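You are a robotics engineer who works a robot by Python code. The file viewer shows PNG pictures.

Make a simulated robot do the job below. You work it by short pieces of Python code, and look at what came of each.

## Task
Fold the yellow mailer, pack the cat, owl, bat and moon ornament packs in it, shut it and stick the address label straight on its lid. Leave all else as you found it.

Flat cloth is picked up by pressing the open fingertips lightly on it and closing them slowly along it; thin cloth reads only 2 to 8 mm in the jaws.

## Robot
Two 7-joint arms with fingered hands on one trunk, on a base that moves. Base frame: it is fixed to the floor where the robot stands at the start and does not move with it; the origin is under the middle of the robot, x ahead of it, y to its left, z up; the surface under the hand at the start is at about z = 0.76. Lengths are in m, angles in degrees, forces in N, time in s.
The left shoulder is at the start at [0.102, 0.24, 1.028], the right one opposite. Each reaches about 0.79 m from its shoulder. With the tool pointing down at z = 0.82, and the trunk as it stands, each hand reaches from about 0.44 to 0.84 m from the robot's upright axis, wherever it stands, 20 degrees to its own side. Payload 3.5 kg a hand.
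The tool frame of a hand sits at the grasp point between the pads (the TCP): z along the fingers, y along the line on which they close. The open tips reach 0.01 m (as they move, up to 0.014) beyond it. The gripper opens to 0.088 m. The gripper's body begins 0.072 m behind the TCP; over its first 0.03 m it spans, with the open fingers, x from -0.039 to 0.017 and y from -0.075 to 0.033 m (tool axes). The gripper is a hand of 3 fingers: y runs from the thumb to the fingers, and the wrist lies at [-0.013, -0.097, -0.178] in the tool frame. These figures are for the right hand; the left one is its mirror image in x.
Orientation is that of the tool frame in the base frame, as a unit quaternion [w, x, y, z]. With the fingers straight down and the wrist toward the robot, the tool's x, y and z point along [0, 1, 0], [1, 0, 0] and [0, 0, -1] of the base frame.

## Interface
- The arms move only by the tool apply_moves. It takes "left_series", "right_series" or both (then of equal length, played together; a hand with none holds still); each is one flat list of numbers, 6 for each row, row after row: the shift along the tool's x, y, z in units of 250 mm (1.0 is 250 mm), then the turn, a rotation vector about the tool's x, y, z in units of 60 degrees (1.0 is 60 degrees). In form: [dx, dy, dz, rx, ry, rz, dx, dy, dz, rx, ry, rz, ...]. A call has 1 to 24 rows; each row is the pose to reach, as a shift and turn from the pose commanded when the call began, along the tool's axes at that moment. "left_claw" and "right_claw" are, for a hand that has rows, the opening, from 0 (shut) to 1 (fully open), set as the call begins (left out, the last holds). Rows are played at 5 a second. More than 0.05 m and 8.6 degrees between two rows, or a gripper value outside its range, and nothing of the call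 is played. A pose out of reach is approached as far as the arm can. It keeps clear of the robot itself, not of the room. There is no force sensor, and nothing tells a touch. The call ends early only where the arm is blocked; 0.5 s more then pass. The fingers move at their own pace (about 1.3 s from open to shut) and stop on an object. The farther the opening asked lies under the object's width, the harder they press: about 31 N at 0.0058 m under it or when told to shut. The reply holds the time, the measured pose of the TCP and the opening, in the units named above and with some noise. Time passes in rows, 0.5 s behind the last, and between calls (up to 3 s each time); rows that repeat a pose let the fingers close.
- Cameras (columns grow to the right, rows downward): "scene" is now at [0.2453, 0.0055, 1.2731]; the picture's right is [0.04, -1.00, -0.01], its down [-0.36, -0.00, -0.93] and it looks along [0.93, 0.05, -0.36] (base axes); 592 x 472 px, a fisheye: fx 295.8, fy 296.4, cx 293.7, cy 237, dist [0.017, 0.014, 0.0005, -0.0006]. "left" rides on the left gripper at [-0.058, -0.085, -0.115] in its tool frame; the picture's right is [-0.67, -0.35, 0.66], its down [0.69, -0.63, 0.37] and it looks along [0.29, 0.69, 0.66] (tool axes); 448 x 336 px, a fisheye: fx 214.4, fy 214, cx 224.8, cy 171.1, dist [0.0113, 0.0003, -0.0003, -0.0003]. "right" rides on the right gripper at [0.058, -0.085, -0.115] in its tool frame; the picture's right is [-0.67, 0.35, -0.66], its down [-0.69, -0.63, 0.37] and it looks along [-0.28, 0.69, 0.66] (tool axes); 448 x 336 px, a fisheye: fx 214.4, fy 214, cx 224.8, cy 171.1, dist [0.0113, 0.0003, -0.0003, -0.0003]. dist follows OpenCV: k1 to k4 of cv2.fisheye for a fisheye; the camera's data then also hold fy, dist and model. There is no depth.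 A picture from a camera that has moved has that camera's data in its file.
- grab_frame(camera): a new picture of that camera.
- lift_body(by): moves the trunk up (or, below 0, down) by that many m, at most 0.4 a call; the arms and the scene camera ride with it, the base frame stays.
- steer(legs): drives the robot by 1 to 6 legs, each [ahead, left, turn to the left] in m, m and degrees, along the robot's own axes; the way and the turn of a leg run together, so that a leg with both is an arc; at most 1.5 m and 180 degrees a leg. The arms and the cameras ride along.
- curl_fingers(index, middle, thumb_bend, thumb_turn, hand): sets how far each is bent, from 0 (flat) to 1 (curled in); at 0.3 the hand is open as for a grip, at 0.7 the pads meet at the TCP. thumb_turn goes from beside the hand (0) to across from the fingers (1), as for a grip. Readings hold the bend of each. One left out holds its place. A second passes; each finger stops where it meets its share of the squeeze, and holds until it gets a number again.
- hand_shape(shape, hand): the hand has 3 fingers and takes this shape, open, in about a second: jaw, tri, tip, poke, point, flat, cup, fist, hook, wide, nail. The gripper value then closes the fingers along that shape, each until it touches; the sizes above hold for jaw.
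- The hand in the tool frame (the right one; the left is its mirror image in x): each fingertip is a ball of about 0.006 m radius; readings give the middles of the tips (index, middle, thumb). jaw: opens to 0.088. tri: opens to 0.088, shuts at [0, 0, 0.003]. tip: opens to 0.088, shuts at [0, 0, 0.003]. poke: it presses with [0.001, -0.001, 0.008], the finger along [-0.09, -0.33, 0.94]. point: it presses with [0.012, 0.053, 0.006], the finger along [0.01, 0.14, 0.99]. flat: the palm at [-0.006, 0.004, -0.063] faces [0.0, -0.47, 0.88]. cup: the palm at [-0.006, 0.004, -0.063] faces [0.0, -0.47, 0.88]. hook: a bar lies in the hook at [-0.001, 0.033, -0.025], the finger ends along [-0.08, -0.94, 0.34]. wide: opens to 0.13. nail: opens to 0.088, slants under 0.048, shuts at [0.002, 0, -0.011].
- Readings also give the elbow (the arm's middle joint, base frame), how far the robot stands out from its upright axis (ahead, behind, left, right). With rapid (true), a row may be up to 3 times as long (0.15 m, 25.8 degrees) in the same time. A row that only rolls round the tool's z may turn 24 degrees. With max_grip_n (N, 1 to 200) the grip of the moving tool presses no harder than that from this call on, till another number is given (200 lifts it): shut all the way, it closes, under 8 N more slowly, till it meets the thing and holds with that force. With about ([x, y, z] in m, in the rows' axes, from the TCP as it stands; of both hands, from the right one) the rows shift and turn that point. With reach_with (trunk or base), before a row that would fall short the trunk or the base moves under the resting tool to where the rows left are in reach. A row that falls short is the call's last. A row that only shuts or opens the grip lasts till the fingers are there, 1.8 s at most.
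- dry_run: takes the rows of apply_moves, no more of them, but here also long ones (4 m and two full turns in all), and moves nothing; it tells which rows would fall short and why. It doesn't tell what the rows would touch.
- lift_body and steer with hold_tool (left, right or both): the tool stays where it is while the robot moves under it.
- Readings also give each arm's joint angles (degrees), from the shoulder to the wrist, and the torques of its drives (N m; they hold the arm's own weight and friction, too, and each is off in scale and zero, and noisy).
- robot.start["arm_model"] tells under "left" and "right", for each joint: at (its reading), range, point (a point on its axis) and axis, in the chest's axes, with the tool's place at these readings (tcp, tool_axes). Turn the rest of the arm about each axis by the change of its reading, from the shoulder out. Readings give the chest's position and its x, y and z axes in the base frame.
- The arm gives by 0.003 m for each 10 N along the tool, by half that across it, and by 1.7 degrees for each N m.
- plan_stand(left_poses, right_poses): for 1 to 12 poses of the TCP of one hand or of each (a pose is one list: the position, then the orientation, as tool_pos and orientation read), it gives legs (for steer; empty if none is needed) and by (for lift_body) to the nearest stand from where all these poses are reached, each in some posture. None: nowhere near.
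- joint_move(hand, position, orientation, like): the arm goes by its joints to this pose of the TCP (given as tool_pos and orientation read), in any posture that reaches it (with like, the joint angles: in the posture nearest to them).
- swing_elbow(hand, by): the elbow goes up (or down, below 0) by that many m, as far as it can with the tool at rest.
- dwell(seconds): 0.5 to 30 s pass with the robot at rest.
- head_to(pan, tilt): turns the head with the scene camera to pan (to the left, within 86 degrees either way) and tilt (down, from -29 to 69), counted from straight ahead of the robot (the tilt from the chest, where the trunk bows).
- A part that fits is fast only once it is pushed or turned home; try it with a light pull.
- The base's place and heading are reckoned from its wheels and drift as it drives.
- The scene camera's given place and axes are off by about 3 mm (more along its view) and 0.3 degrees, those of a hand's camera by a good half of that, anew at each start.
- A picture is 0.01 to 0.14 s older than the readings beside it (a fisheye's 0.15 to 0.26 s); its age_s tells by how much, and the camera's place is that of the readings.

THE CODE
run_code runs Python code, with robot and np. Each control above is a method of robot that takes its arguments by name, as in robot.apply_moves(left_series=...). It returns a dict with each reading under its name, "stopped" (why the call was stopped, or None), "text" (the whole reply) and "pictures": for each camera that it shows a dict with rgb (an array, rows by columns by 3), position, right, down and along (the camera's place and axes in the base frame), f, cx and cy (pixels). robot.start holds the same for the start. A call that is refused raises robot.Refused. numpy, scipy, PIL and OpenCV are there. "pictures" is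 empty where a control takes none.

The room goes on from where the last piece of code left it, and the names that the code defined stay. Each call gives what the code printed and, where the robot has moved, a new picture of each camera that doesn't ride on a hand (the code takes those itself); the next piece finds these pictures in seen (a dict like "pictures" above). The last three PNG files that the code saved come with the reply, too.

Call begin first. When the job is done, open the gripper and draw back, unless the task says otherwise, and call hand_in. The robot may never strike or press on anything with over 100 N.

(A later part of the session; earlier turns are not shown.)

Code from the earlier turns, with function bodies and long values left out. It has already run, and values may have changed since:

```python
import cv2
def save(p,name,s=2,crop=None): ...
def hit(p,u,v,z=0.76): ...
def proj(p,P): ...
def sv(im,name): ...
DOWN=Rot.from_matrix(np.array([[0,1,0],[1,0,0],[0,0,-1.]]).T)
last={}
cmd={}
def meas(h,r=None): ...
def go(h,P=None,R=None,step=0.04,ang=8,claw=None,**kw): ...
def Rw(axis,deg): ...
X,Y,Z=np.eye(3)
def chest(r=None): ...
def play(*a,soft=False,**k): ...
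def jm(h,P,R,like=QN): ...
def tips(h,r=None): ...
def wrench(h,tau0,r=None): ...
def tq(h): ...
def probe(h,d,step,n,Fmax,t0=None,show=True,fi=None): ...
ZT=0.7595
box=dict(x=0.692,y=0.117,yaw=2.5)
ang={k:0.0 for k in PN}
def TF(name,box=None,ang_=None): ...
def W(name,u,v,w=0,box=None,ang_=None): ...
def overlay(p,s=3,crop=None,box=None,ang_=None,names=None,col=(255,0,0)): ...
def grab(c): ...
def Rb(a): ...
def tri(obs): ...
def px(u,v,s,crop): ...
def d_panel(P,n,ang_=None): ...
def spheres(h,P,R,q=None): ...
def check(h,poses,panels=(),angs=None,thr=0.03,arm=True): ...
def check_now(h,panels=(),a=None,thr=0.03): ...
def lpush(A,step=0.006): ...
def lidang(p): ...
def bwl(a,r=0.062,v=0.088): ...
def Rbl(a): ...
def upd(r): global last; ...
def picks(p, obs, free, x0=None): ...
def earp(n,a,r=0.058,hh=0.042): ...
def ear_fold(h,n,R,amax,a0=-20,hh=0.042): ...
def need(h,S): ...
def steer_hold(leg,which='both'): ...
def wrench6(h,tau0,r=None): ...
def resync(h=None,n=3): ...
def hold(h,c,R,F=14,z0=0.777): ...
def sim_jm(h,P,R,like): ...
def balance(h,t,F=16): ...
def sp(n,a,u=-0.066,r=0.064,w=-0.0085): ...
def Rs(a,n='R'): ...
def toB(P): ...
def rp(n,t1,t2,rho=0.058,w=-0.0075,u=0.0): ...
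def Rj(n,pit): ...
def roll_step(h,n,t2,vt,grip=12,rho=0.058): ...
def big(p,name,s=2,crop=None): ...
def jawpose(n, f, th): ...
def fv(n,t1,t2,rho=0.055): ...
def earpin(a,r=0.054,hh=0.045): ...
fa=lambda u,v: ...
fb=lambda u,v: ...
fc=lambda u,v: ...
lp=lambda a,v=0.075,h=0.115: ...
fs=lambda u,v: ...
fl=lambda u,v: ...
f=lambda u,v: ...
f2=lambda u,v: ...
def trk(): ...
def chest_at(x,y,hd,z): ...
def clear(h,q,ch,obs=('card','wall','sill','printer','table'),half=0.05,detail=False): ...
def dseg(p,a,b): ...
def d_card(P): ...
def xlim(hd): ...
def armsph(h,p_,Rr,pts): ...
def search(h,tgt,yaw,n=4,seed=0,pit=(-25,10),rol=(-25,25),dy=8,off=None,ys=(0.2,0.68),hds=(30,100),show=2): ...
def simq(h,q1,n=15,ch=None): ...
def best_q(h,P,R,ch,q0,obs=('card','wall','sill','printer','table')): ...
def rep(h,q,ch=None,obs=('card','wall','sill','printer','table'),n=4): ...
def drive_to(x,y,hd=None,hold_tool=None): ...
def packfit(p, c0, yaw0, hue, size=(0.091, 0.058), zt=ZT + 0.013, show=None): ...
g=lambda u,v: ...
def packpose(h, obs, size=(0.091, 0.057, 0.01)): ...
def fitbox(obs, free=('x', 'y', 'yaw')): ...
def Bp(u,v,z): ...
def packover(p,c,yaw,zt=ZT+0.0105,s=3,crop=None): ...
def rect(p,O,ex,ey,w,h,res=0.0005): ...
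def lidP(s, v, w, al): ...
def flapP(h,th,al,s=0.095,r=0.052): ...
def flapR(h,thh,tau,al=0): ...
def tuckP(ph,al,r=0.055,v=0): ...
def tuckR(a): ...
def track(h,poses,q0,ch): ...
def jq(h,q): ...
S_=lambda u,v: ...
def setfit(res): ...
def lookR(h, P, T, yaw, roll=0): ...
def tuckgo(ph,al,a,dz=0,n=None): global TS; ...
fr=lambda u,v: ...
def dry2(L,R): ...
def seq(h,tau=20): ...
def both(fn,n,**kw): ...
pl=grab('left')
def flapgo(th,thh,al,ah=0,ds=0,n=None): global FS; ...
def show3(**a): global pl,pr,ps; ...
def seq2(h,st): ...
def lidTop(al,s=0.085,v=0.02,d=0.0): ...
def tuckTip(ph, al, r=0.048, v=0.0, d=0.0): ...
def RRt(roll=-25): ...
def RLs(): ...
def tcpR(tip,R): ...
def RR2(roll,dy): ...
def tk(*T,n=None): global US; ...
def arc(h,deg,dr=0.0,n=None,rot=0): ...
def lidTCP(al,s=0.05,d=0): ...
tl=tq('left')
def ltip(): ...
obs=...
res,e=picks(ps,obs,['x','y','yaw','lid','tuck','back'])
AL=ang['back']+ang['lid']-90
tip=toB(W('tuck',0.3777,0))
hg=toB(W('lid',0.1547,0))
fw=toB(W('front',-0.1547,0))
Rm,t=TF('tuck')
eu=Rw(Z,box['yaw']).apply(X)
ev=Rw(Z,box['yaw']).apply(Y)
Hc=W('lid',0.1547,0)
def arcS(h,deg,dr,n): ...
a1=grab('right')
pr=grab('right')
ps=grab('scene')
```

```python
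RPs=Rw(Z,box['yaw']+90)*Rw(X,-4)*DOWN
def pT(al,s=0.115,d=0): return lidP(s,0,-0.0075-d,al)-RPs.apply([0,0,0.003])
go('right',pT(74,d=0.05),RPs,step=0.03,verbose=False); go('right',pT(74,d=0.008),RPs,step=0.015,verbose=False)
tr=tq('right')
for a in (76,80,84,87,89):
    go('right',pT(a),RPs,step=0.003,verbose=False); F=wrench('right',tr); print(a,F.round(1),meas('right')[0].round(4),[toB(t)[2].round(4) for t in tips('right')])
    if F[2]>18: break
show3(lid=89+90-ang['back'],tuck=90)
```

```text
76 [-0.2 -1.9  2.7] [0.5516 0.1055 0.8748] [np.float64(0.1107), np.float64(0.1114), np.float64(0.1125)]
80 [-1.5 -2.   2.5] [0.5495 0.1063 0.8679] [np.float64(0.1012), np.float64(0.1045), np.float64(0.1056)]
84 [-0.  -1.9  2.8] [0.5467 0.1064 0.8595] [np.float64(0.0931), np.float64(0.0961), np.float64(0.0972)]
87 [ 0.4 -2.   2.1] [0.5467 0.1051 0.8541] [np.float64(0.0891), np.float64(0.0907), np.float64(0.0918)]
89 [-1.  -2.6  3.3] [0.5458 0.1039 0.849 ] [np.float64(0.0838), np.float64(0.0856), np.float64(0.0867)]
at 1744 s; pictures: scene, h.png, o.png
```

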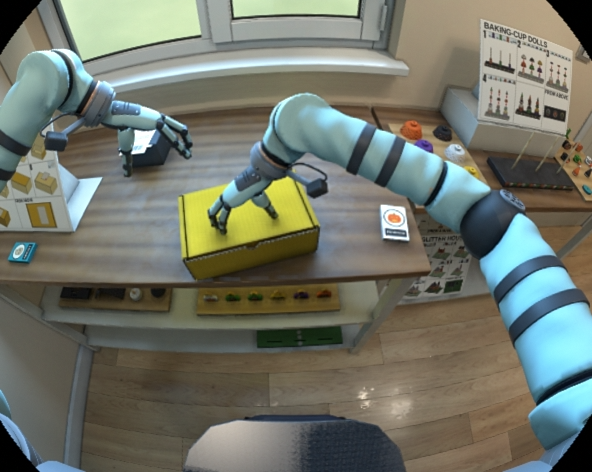

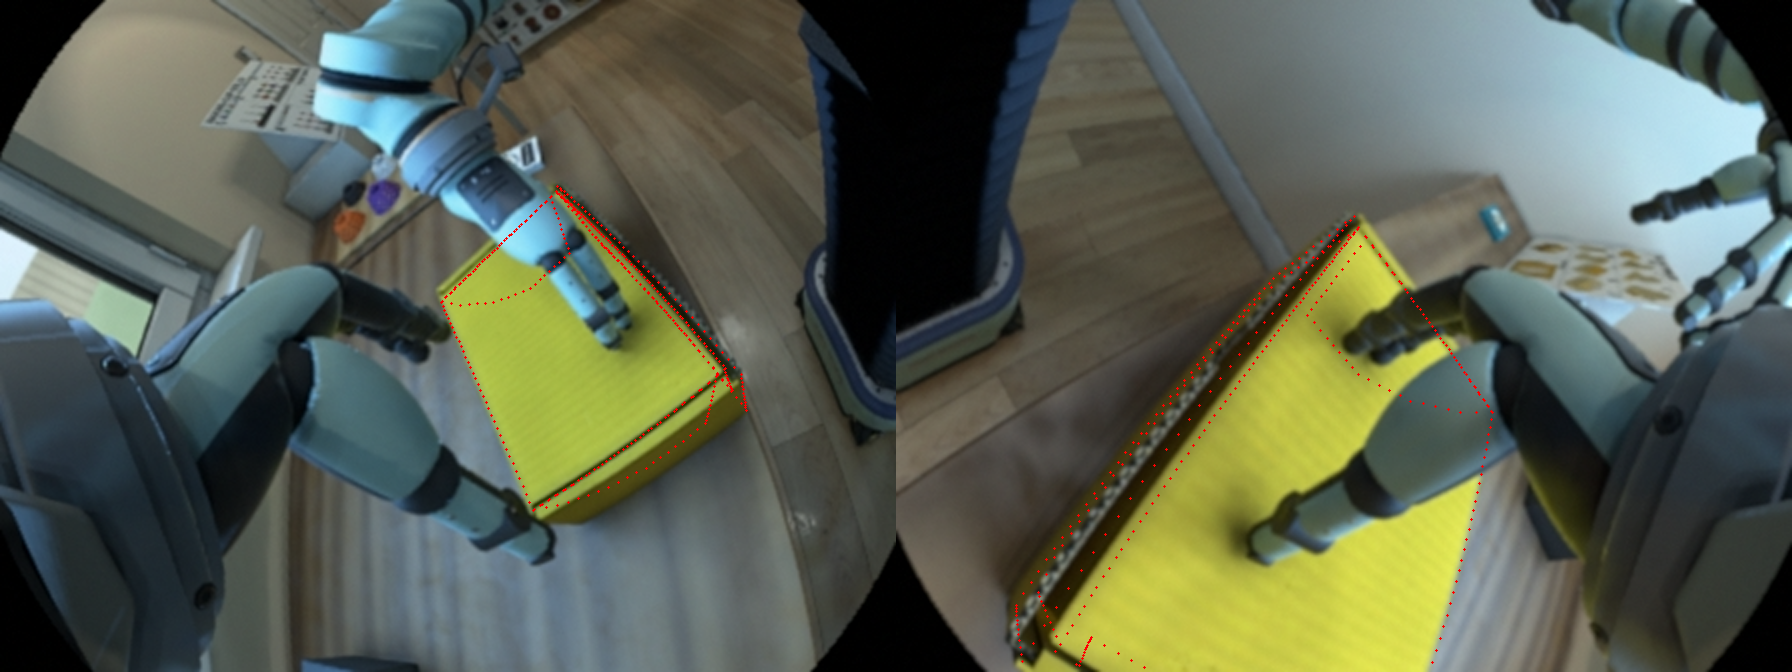

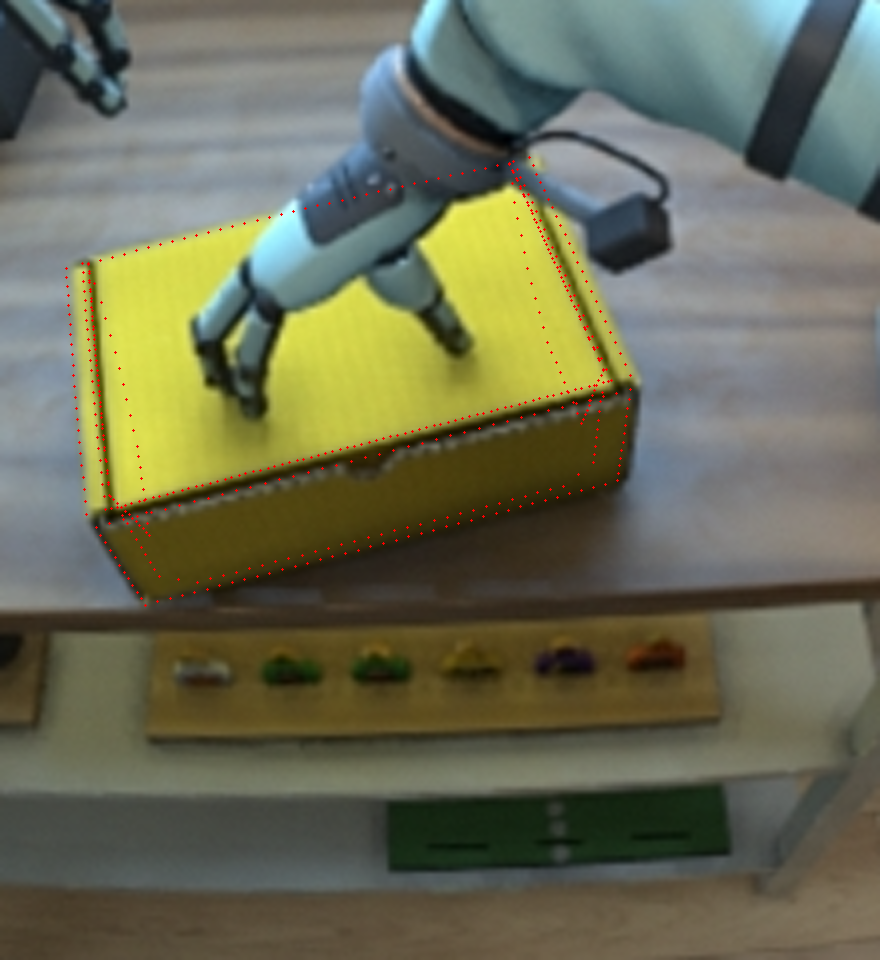

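```python
probe('right',[0,0,-1],0.0015,5,8,t0=tr)
upd(robot.dwell(seconds=3)); a1=grab('right')
go('right',cmd['right'][0]+[0,0,0.02],step=0.003,verbose=False)
go('right',Bp(-0.09,-0.15,0.90),Rw(Z,box['yaw']+80)*Rw(X,-25)*DOWN,step=0.02)
upd(robot.dwell(seconds=3))
ang.update(lid=90+90-ang['back'],tuck=90)
show3(); save(pr,'r.png',4,(100,80,280,270))
```

```text
cmd [0.5463 0.1051 0.8497] meas [0.5439 0.1051 0.8477] F [-0.4 -1.7  2.7] 
cmd [0.5463 0.1051 0.8482] meas [0.5438 0.1046 0.8474] F [-1.1 -3.1  5. ] 
cmd [0.5463 0.1051 0.8467] meas [0.5438 0.1046 0.8473] F [ 0.4 -1.5  7. ] 
cmd [0.5463 0.1051 0.8452] meas [0.5462 0.1034 0.8465] F [-1.2 -3.7  9.3] 
right at [ 0.5457 -0.0559  0.896 ] err mm [ 1.5 -3.  -4. ] ang [-0.3 -0.5  0.4] gap 0.0824
at 1756 s; pictures: scene, h.png, o.png, r.png
```

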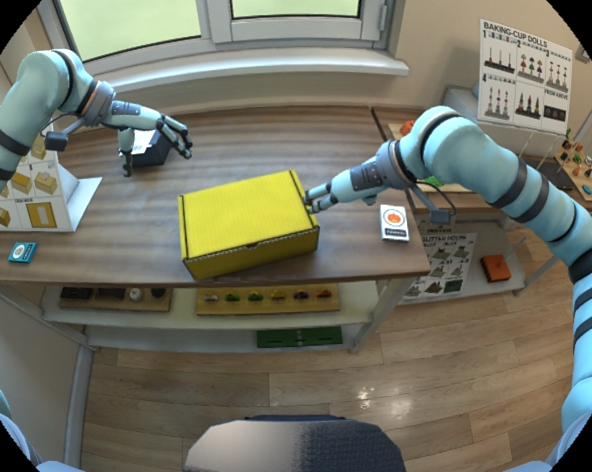

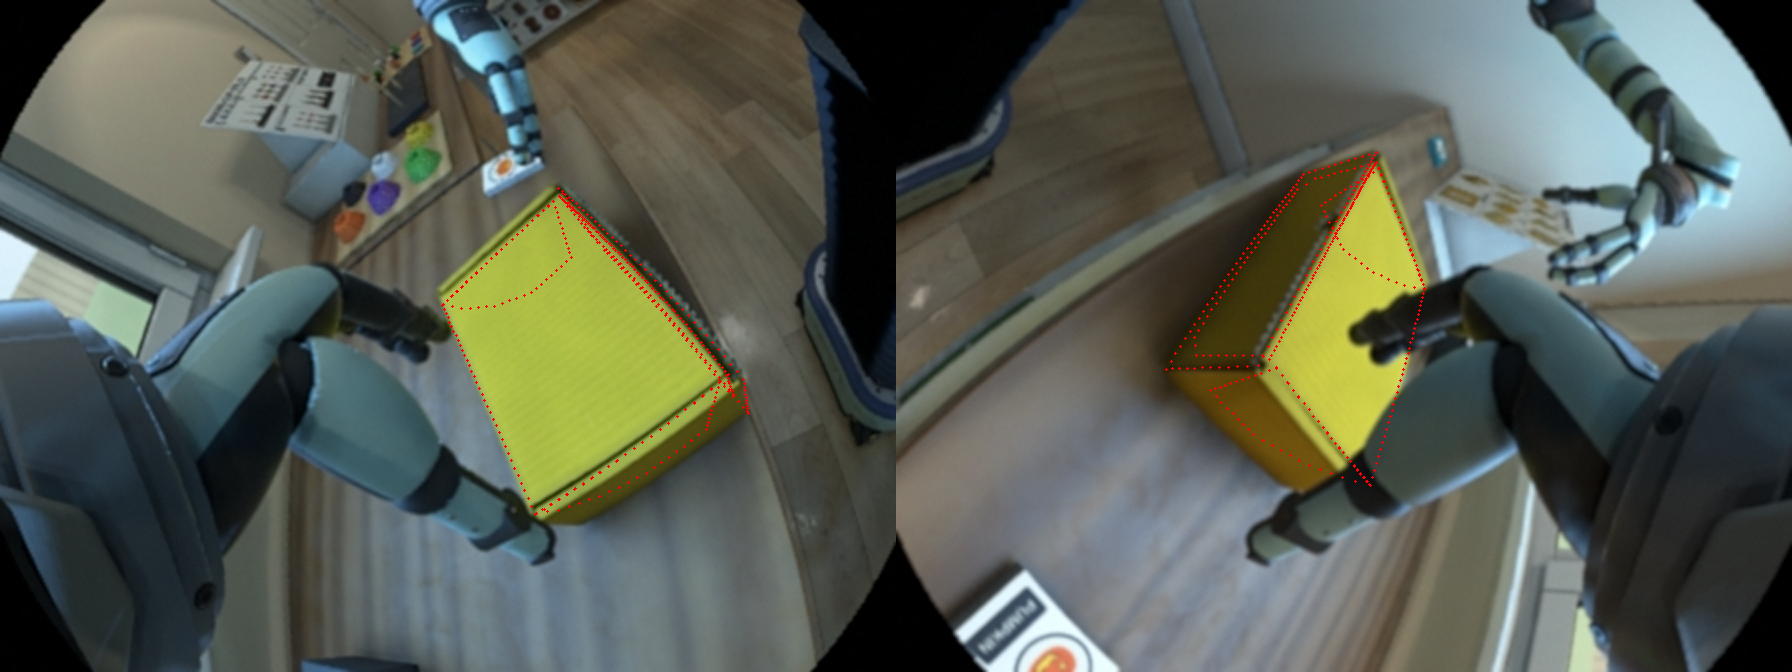

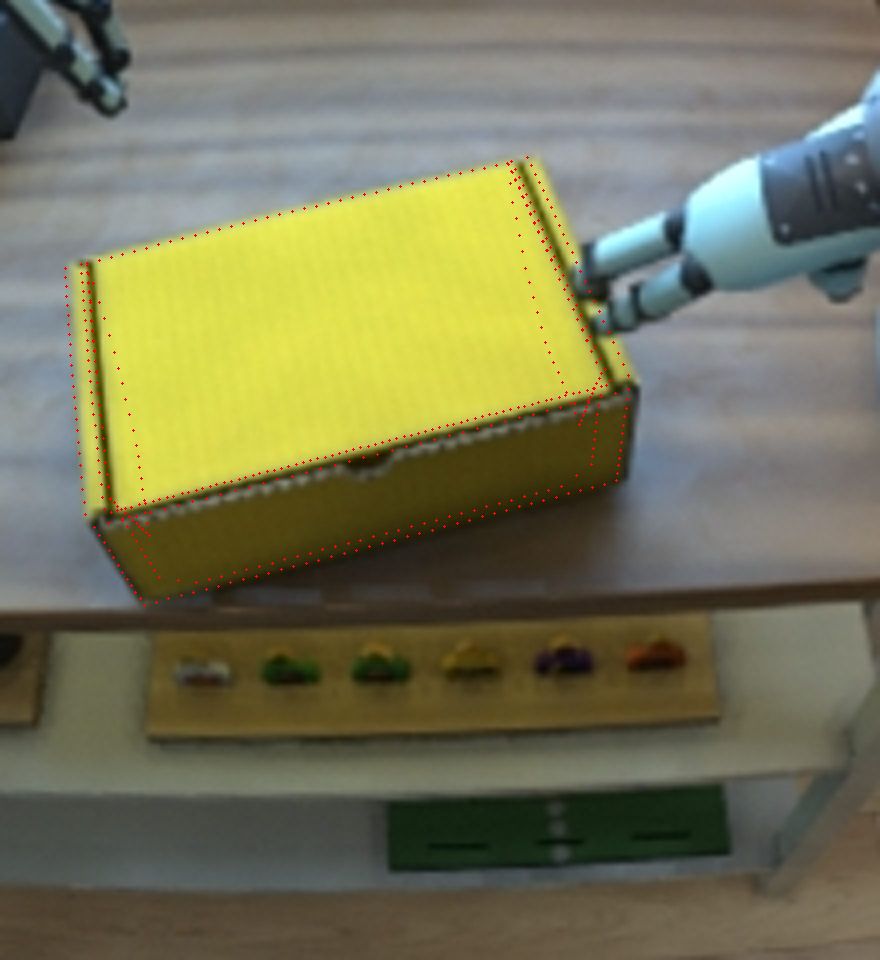

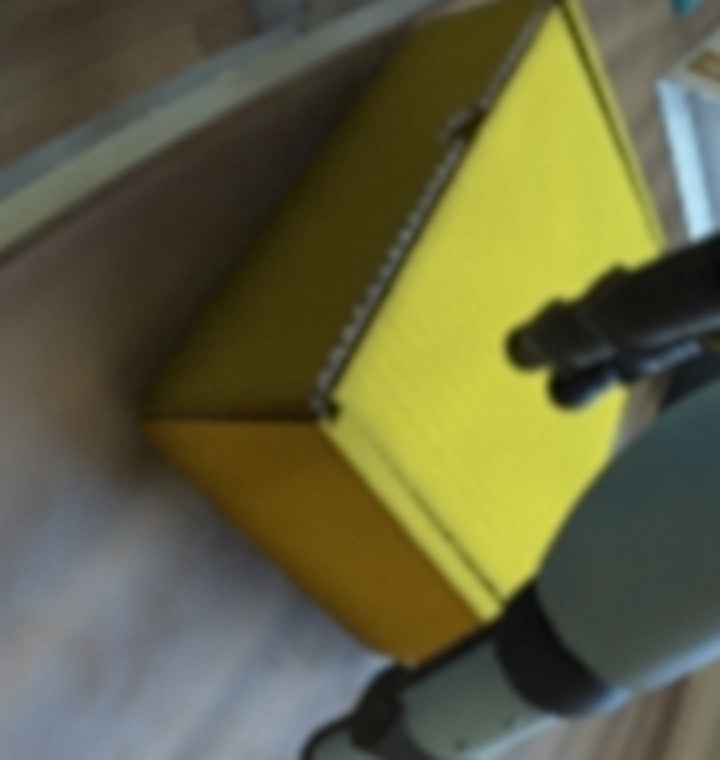

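```python
box['y']-=0.002
def pushP(x,y,yaw,d=0.0,z=0.80):
    R=Rw(Z,yaw+92)*Rw(X,-28)*DOWN; return np.array([x,y,z])+Rw(Z,yaw).apply([-0.089-d,0,0]),R
b0=np.array([box['x'],box['y'],box['yaw']]); b1=np.array([0.612,0.112,2.0])
S=[pushP(*b0,0.025,0.89),pushP(*b0,0.02),pushP(*b0)]+[pushP(*(b0+(b1-b0)*k/10)) for k in range(1,11)]
need('right',S); check('right',S[1:3],panels=('lid','front'),arm=False)
go('right',*S[0],step=0.03,verbose=False); go('right',*S[1],step=0.02,verbose=False); go('right',*S[2],step=0.006,verbose=False)
play(R=S[3:])
go('right',*pushP(*b1,0.02),step=0.01,verbose=False); go('right',*pushP(*b1,0.03,0.90),step=0.03,verbose=False)
go('right',[0.56,-0.10,0.95],Rw(Z,70)*Rw(Y,-15)*DOWN,step=0.03)
box.update(x=b1[0],y=b1[1],yaw=b1[2])
go('left',[0.70,0.36,0.95],Rw(Z,-10)*Rw(Y,-25)*DOWN,step=0.03); print(last['left_joint angles'])
show3()
```

```text
0 [ 72.  59. -46. 115. 103. -70. -20.]  []
1 [ 72.  59. -46. 115. 103. -70. -20.]  [(29, 'palm3', 'front')]
right at [0.5214 0.1089 0.7987] err mm [-1.7  0.  -1.3] ang [0.1 0.1 0.3] gap 0.0871
right at [ 0.5608 -0.1001  0.9463] err mm [ 0.8 -0.1 -3.7] ang [-0.2 -0.3  0.2] gap 0.0871
left at [0.6997 0.3642 0.9477] err mm [-0.3  4.2 -2.3] ang [-0.1  0.1  0.1] gap 0.0869
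[54.9, 72.1, -25.2, 94.5, 71.2, -53.1, 39.2]
at 1769 s; pictures: scene, h.png, o.png
```

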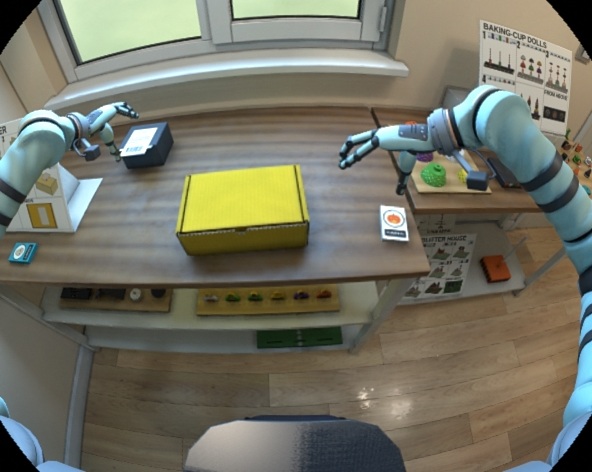

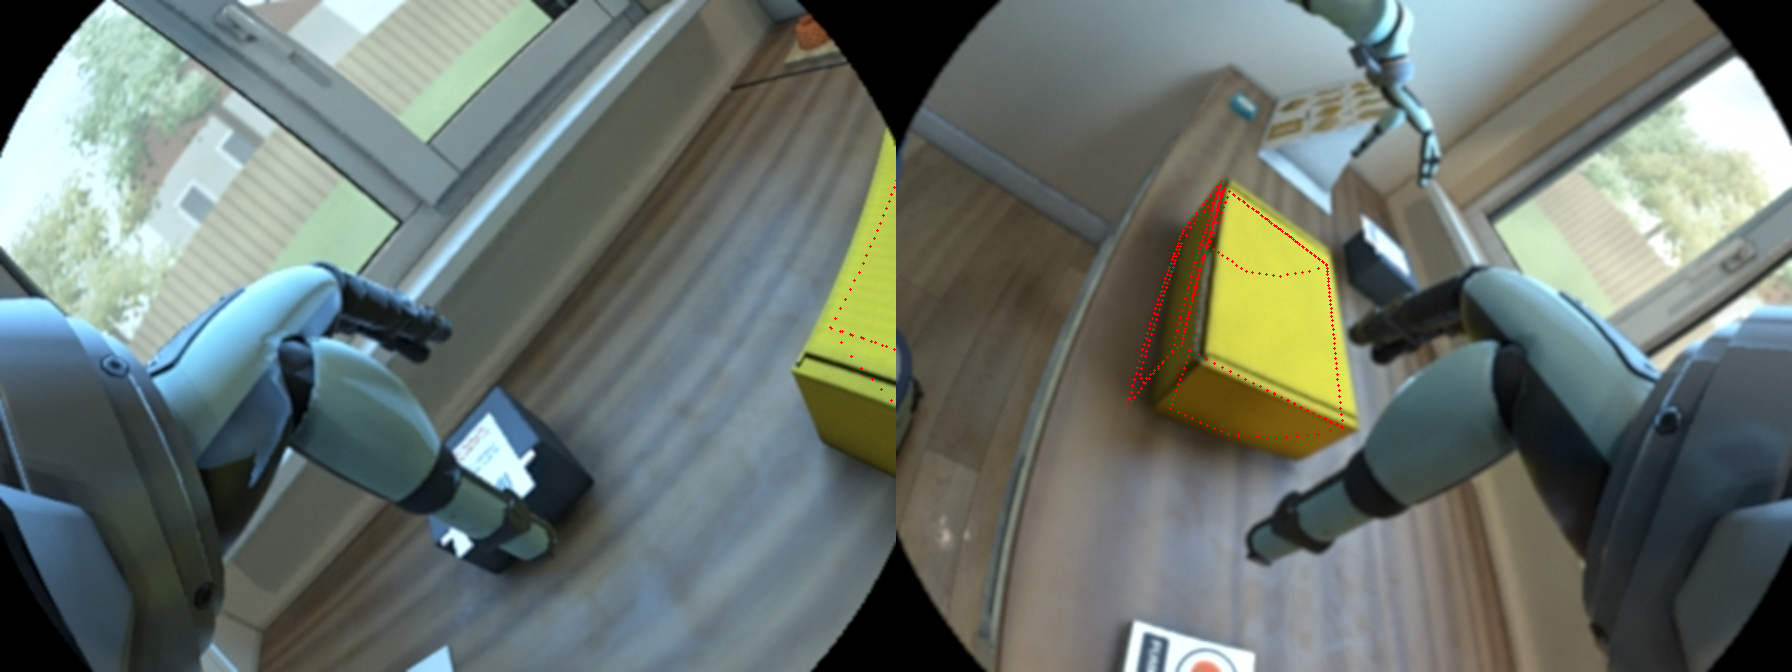

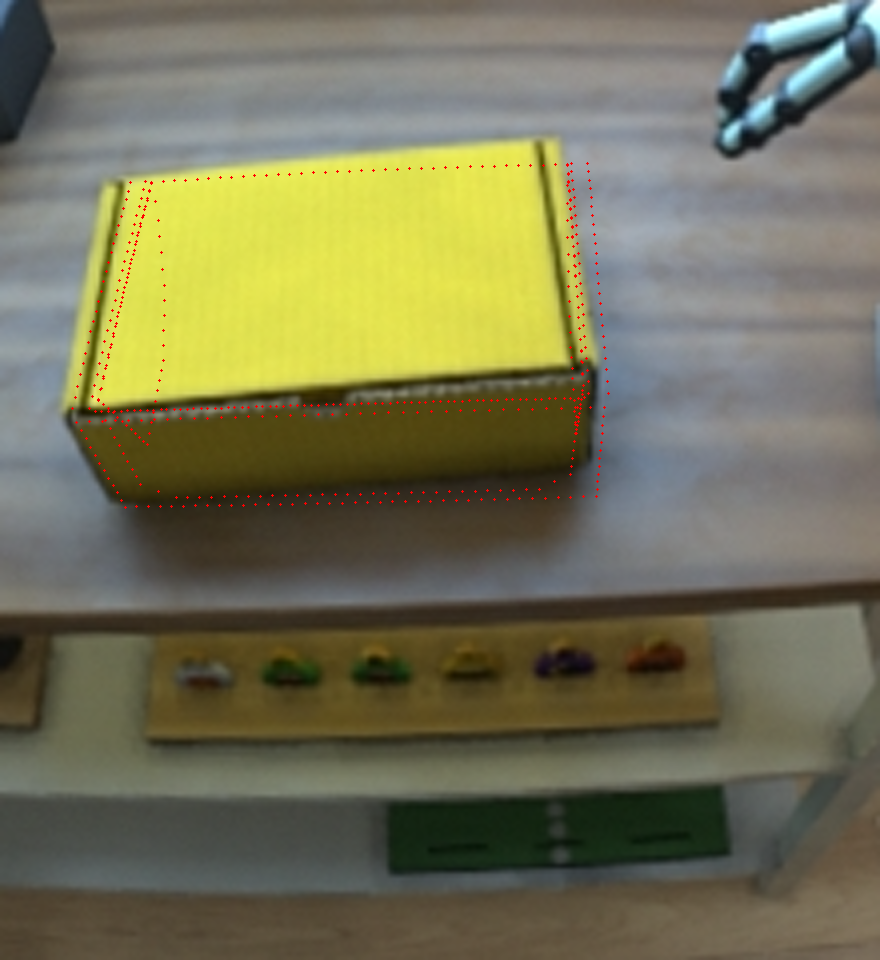

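```python
V=[]
for P,R in (([0.77,0.455,0.91],Rw(Z,10)*Rw(Y,-10)*DOWN),([0.75,0.45,0.83],Rw(Z,15)*Rw(Y,-40)*DOWN)):
    P=np.array(P); need('left',[(P,R)]); check('left',[(P,R)],thr=0.05)
    go('left',P,R,step=0.025,claw=0.1); V.append(grab('left'))
sv(np.hstack([cv2.resize(q_['rgb'],None,fx=2,fy=2,interpolation=cv2.INTER_CUBIC) for q_ in V]),'h.png')
```

```text
0 [ 75.  58. -34.  53.  73. -66.  36.]  []
left at [0.773  0.4558 0.9101] err mm [3.  0.8 0.1] ang [-0.2  0.1  0. ] gap 0.0125
0 [ 44.  52. -21.  77.   6. -39.  73.]  []
left at [0.7498 0.4516 0.8282] err mm [-0.2  1.6 -1.8] ang [-0.2  0.3 -0.4] gap 0.007
at 1772 s; pictures: scene, h.png
```

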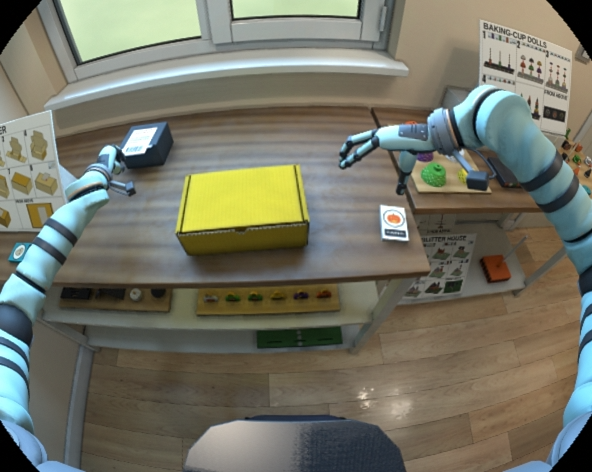

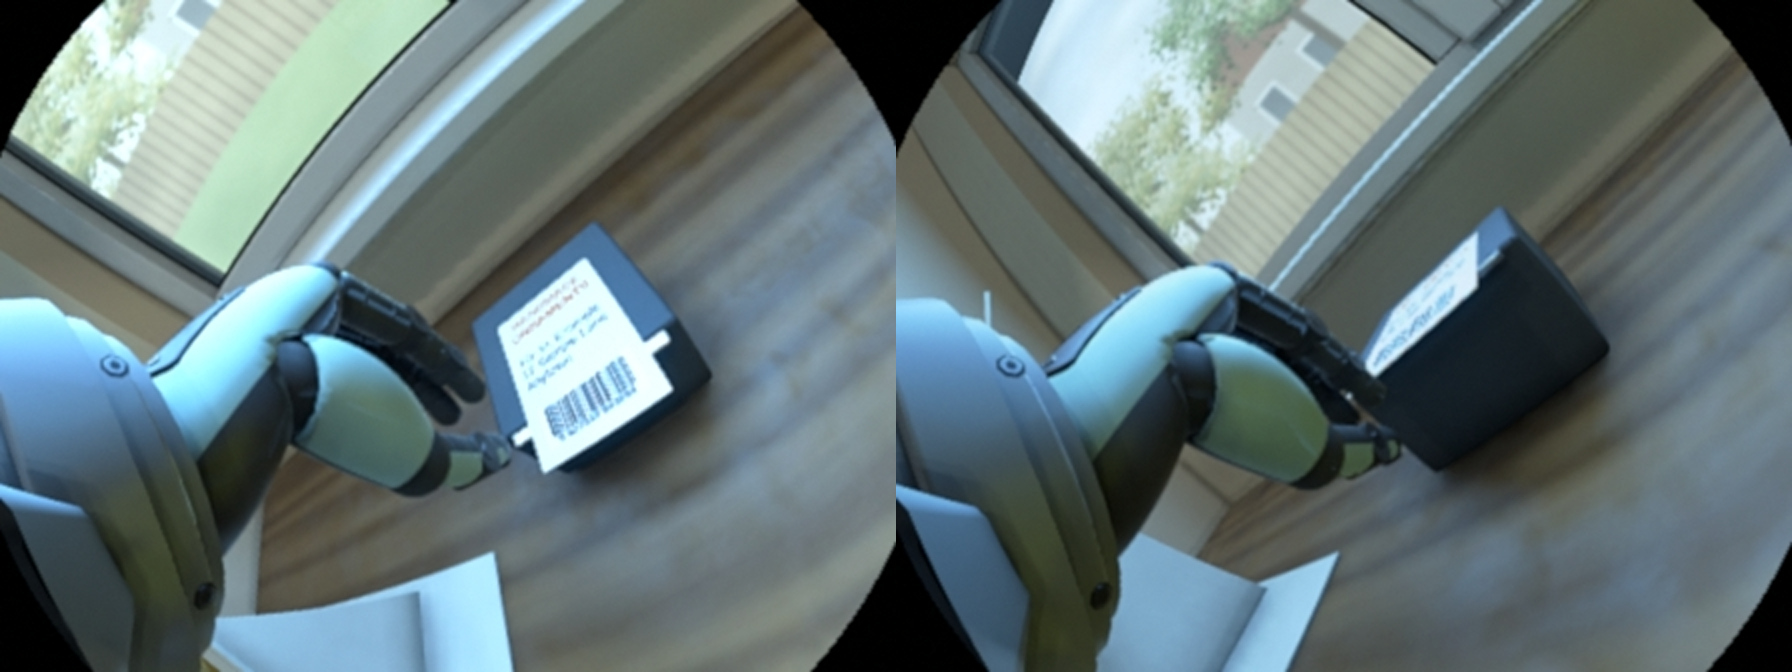

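```python
a,b=V
def T2(p1,p2): 
    P,e=tri([(a,*f2(*p1)),(b,*fr(*p2))]); return P.round(4),[x.tolist() for x in e]
print('far right',T2((586,258),(1479,231))); print('near right',T2((673,390),(1477,287)))
print('printer top far right',T2((598,222),(1502,207))); print('bar right',T2((668,337),(1498,256))); print('bottom near right',T2((711,375),(1608,348)))
print('bottom near left',hit(b,*fr(1440,470),ZT), hit(b,*fr(1608,348),ZT))
save(a,'r.png',6,(225,100,365,250)); save(b,'o.png',6,(215,90,365,245))
```

```text
far right (array([0.9   , 0.3971, 0.8338]), [[-0.0, 0.0], [0.0, 0.0]])
near right (array([0.7871, 0.3959, 0.8312]), [[-0.3, 0.4], [0.4, -0.4]])
printer top far right (array([0.9237, 0.3769, 0.8322]), [[-0.4, 0.5], [0.4, -0.5]])
bar right (array([0.8148, 0.3853, 0.8297]), [[-0.9, 1.0], [1.0, -1.2]])
bottom near right (array([0.8229, 0.3763, 0.7589]), [[-0.4, 0.4], [0.5, -0.6]])
bottom near left [0.81678257 0.48959345 0.7595    ] [0.82147355 0.37696763 0.7595    ]
at 1772 s; pictures: r.png, o.png
```

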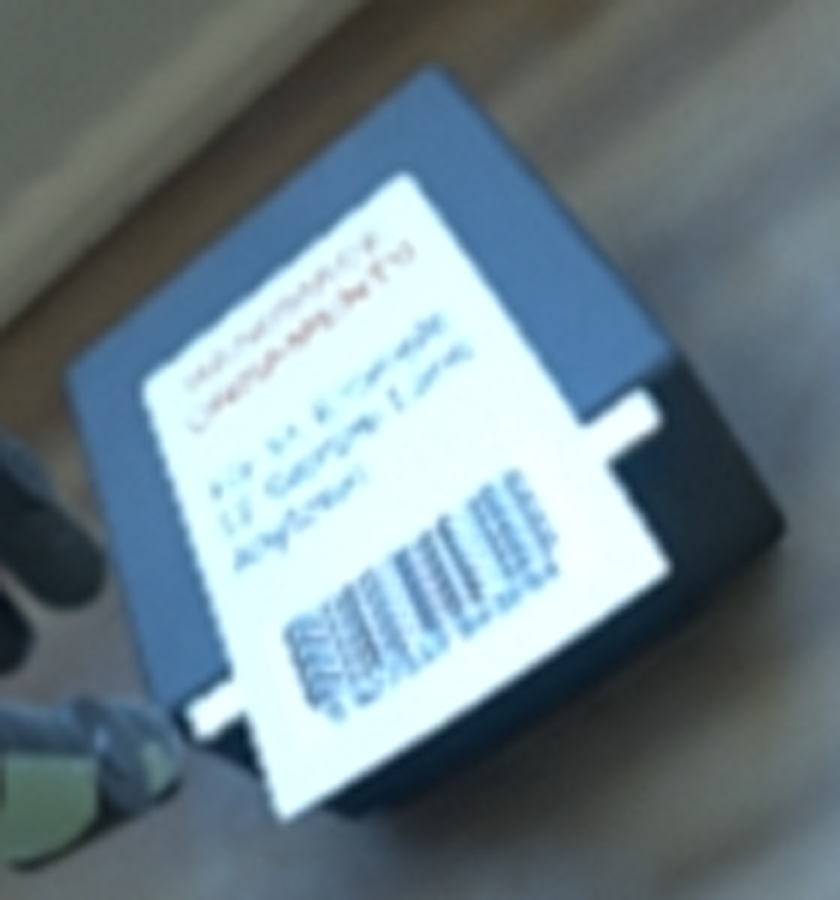

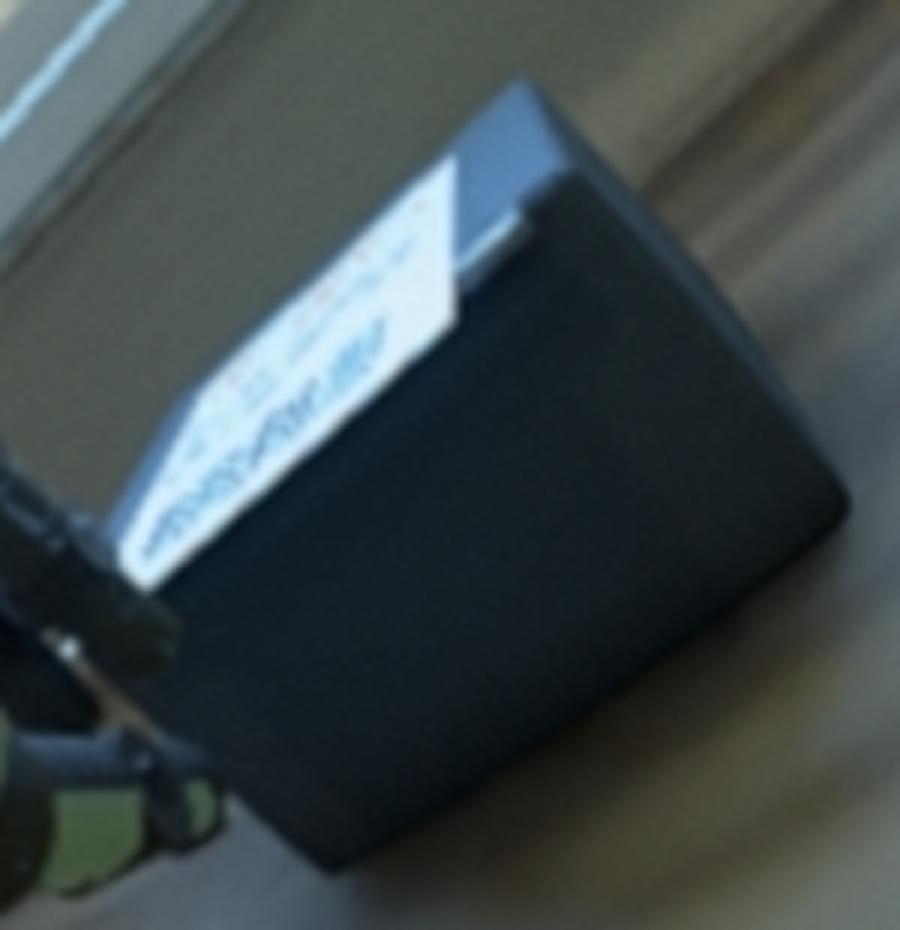

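```python
ZL=0.832
LC=np.array([hit(a,*px(u,v,6,(225,100,365,250)),ZL) for u,v in ((408,170),(140,385),(283,825),(672,570))]); print(LC.round(4))
ed=(LC[0]-LC[3]+LC[1]-LC[2])/2; print('len',np.linalg.norm(ed),'yaw',np.degrees(np.arctan2(ed[1],ed[0])),'width',np.linalg.norm(LC[2]-LC[3]),np.linalg.norm(LC[0]-LC[1]))
def Rb(yaw,tau): return Rw(Z,yaw)*Rw(Y,tau)*Rw(X,180)*Rw(Y,-90)*DOWN
print(Rb(0,0).as_matrix().round(2))
Pg=(LC[2]+LC[3])/2+ed/np.linalg.norm(ed)*0.008
poses=[(Pg-[0.08,0,-0.06],Rb(0,0)),(Pg-[0.03,0,0],Rb(0,0)),(Pg,Rb(0,0)),(np.array([0.66,0.35,0.90]),Rb(0,0)),(np.array([0.575,0.10,0.89]),Rb(6,8)),(np.array([0.575,0.10,0.856]),Rb(6,10))]
for q0 in ([50,45,-25,80,10,-20,-100],[50,45,-25,80,100,20,160],[50,45,-25,80,-90,-30,0],[50,45,-25,80,130,-30,130]):
    print(q0); track('left',poses,q0,chest())
```

```text
[[0.9037 0.3968 0.832 ]
 [0.9038 0.4756 0.832 ]
 [0.785  0.4723 0.832 ]
 [0.7867 0.395  0.832 ]]
len 0.11792658551281682 yaw 1.2394575838995496 width 0.07726535820705606 0.07881786690776223
[[ 0.  0.  1.]
 [-1. -0.  0.]
 [ 0. -1.  0.]]
[50, 45, -25, 80, 10, -20, -100]
   [  67   82  -63   92   60  -39 -118] 0.000 elb [0.27 0.52 1.06] wr [0.54 0.42 0.99]
   [  72   69  -73   73   58  -28 -124] 0.000 elb [0.32 0.48 1.02] wr [0.59 0.42 0.93]
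   [  80   64  -84   62   68  -22 -132] 0.000 elb [0.35 0.46 1.03] wr [0.62 0.42 0.93]
   [ 74  84 -70 113  49 -54 -90] 0.000 elb [0.27 0.52 1.07] wr [0.48 0.34 1.  ]
   [  92   44  -78  120   76 -115  -40] 0.000 elb [0.41 0.36 1.04] wr [0.41 0.07 1.01]
   [  91   43  -83  118   73 -109  -40] 0.000 elb [0.41 0.35 1.04] wr [0.42 0.07 0.98]
[50, 45, -25, 80, 100, 20, 160]
   [ 128   70 -147   92  164   17  142] 0.065 elb [0.33 0.44 1.19] wr [0.55 0.4  1.01]
   [ 108   62 -139   72  163   12  149] 0.000 elb [0.37 0.43 1.12] wr [0.59 0.42 0.93]
   [ 105   57 -136   61  159    5  157] 0.000 elb [0.39 0.41 1.1 ] wr [0.62 0.42 0.93]
   [ 138   68 -147  115  164   39  127] 0.133 elb [0.32 0.43 1.23] wr [0.48 0.3  1.03]
   [ 165   -3 -147  130  164   42  172] 0.281 elb [0.27 0.06 1.27] wr [0.34 0.07 0.99]
   [ 159   -4 -147  128  164   44  172] 0.276 elb [0.29 0.06 1.25] wr [0.34 0.06 0.97]
[50, 45, -25, 80, -90, -30, 0]
   [  92   84  -97   93   51  -28 -103] 0.000 elb [0.29 0.51 1.11] wr [0.54 0.42 0.99]
   [  86   70  -96   73   50  -20 -107] 0.000 elb [0.34 0.47 1.06] wr [0.59 0.42 0.93]
   [  90   64 -104   62   64  -14 -120] 0.000 elb [0.36 0.45 1.06] wr [0.62 0.42 0.93]
   [ 82  85 -81 114  46 -52 -86] 0.000 elb [0.28 0.52 1.09] wr [0.48 0.34 1.  ]
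   [  97   45  -84  120   77 -110  -38] 0.000 elb [0.41 0.35 1.07] wr [0.41 0.07 1.01]
   [  95   44  -86  118   73 -107  -39] 0.000 elb [0.42 0.35 1.05] wr [0.42 0.07 0.98]
[50, 45, -25, 80, 130, -30, 130]
   [ 128   70 -147   92  164   17  142] 0.065 elb [0.33 0.44 1.19] wr [0.55 0.4  1.01]
   [ 108   62 -139   72  163   12  149] 0.000 elb [0.37 0.43 1.12] wr [0.59 0.42 0.93]
   [ 105   57 -136   61  159    5  157] 0.000 elb [0.39 0.41 1.1 ] wr [0.62 0.42 0.93]
   [ 138   68 -147  115  164   39  127] 0.133 elb [0.32 0.43 1.23] wr [0.48 0.3  1.03]
   [ 165   -3 -147  130  164   42  172] 0.281 elb [0.27 0.06 1.27] wr [0.34 0.07 0.99]
   [ 159   -4 -147  128  164   44  172] 0.276 elb [0.29 0.06 1.25] wr [0.34 0.06 0.97]
at 1772 s; pictures: none, as the robot has not moved
```

```python
go('left',[0.66,0.36,0.98],Rw(Z,0)*Rw(Y,-50)*DOWN,step=0.03,claw=0.35); print(last['left_joint angles'])
Pn=np.array([0.68,0.37,0.97]); q=sim_jm('left',Pn,Rb(1,0),[67,75,-63,92,55,-39,-110]); simq('left',q)
```

```text
left at [0.6585 0.3603 0.9783] err mm [-1.5  0.3 -1.7] ang [-0.2  0.2 -0.1] gap 0.0287
[33.8, 71.0, -12.4, 116.2, 19.1, -49.1, 79.5]
target [  76.   86.  -60.  109.   66.  -59. -104.] 0.0
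worst (np.float64(0.11681086106565892), 'tipF', 'outL', np.float64(0.64))
worst (np.float64(0.11681086106565892), 'tipF', 'outL', np.float64(0.64)) dev 0.019
at 1774 s; pictures: scene
```

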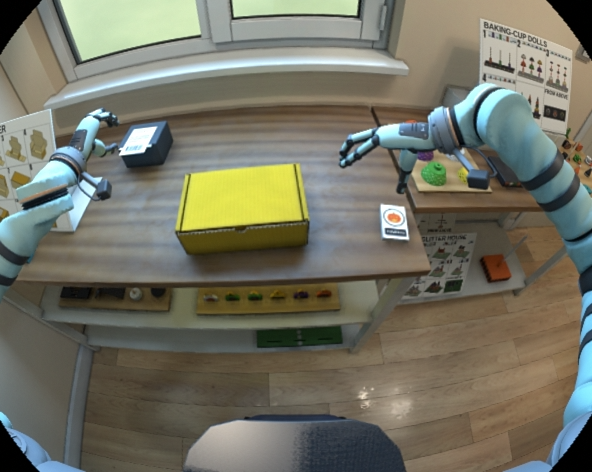

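```python
jm('left',Pn,Rb(1,0),q)
RB=Rb(1.2,0); el=Rw(Z,1.2).apply(X)
S=[(Pg-el*0.06+[0,-0.01,0.04],RB),(Pg-el*0.035,RB),(Pg,RB)]; need('left',S); check('left',S[1:],thr=0.06)
go('left',*S[0],step=0.025,verbose=False); v1=grab('left')
go('left',*S[1],step=0.015); rep('left',last['left_joint angles']); v2=grab('left')
def ovl(p,V,s=2,crop=None,n=12):
    im=p['rgb']; cr=crop or (0,0,im.shape[1],im.shape[0])
    im=cv2.resize(im[cr[1]:cr[3],cr[0]:cr[2]],None,fx=s,fy=s,interpolation=cv2.INTER_CUBIC).copy()
    for i in range(len(V)):
        for q_ in (proj(p,np.linspace(V[i],V[(i+1)%len(V)],n))-cr[:2]+0.5)*s-0.5: cv2.circle(im,(int(round(q_[0])),int(round(q_[1]))),1,(255,0,0),-1)
    return im
sv(np.hstack([ovl(v1,LC),ovl(v2,LC)]),'h.png')
```

```text
left at [0.6812 0.3686 0.9701] err mm [ 1.2 -1.4  0.1] ang [-0.2 -0.1 -0.1] gap 0.0289
[73.8, 86.3, -57.1, 110.1, 66.1, -60.1, -103.6] [0.2654, 0.5194, 1.0851]
0 [  70.   70.  -70.   75.   55.  -31. -120.]  [(34, 'palm3', 'table'), (35, 'palm3', 'moon'), (48, 'palm2', 'moon'), (60, 'palm2', 'table')]
1 [  79.   64.  -81.   63.   65.  -25. -129.]  [(34, 'palm3', 'table'), (52, 'cam', 'card'), (60, 'palm2', 'table')]
left at [0.7594 0.4341 0.8312] err mm [ 0.5  1.  -0.8] ang [-0.1  0.1 -0.3] gap 0.0289
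[66.0, 70.0, -63.0, 77.0, 55.0, -34.0, -123.0] elb [0.31 0.49 1.01] [(37, 'palm3', 'table'), (62, 'palm2', 'table'), (71, 'cam', 'card'), (86, 'flange', 'table')]
at 1779 s; pictures: scene, h.png
```

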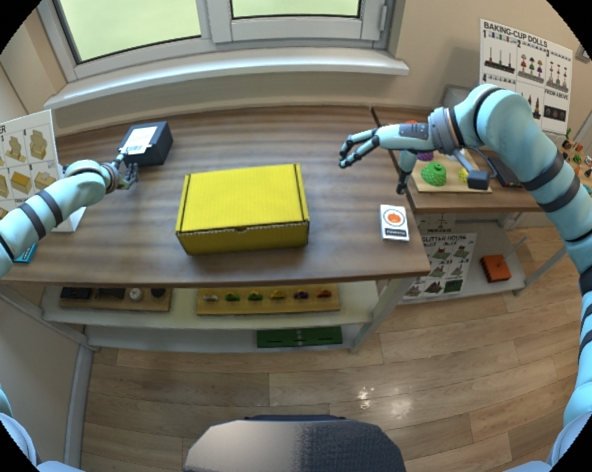

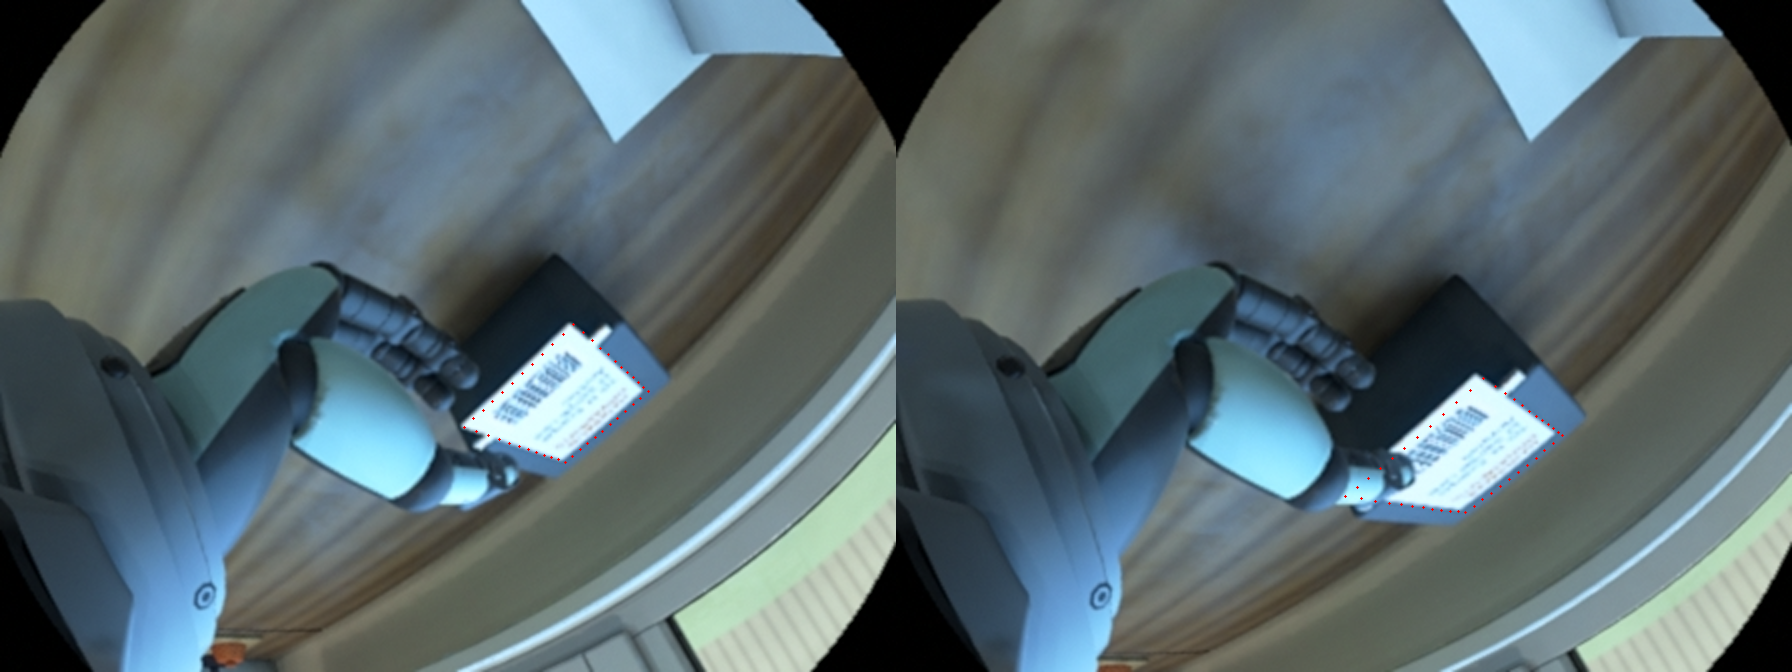

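```python
ca=(225,100,365,250); cb_=(215,90,365,245)
NL=tri([(a,*px(283,825,6,ca)),(v1,*f2(571,323)),(v2,*fr(1476,373)),(b,*px(146,592,6,cb_))]); NR=tri([(a,*px(672,570,6,ca)),(b,*px(459,320,6,cb_)),(v1,*f2(461,427))])
FL_=tri([(a,*px(140,385,6,ca)),(v1,*f2(649,391)),(v2,*fr(1562,434))]); FR_=tri([(a,*px(408,170,6,ca)),(b,*px(457,152,6,cb_)),(v1,*f2(565,462)),(v2,*fr(1467,513))])
for t in (NL,NR,FL_,FR_): print(t[0].round(4),np.abs(t[1]).max())
LC=np.array([FR_[0],FL_[0],NL[0],NR[0]]); ed=(LC[0]-LC[3]+LC[1]-LC[2])/2; yl=np.degrees(np.arctan2(ed[1],ed[0])); print(np.linalg.norm(ed),yl,np.linalg.norm(LC[2]-LC[3]))
el=Rw(Z,yl).apply(X); RB=Rb(yl,0)
Pg=(LC[2]+LC[3])/2+el*0.009; print(Pg)
go('left',Pg-el*0.02,RB,step=0.008,verbose=False); go('left',Pg,RB,step=0.005); print(tips('left').round(4))
v3=grab('left'); sv(ovl(v3,LC,4,(180,130,380,300)),'h.png')
```

```text
[0.7914 0.4695 0.8271] 9.3
[0.7861 0.3948 0.8316] 1.0
[0.9046 0.476  0.8316] 0.4
[0.9019 0.3974 0.8337] 0.6
0.11468849642584492 2.260505406496011 0.07504516309400917
[0.79771721 0.43253019 0.82935385]
left at [0.7976 0.4323 0.8289] err mm [-0.1 -0.2 -0.5] ang [-0.2  0.2 -0. ] gap 0.0289
[[0.8008 0.4367 0.8079]
 [0.8006 0.4235 0.8064]
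 [0.8007 0.4316 0.8504]]
at 1781 s; pictures: scene, h.png
```

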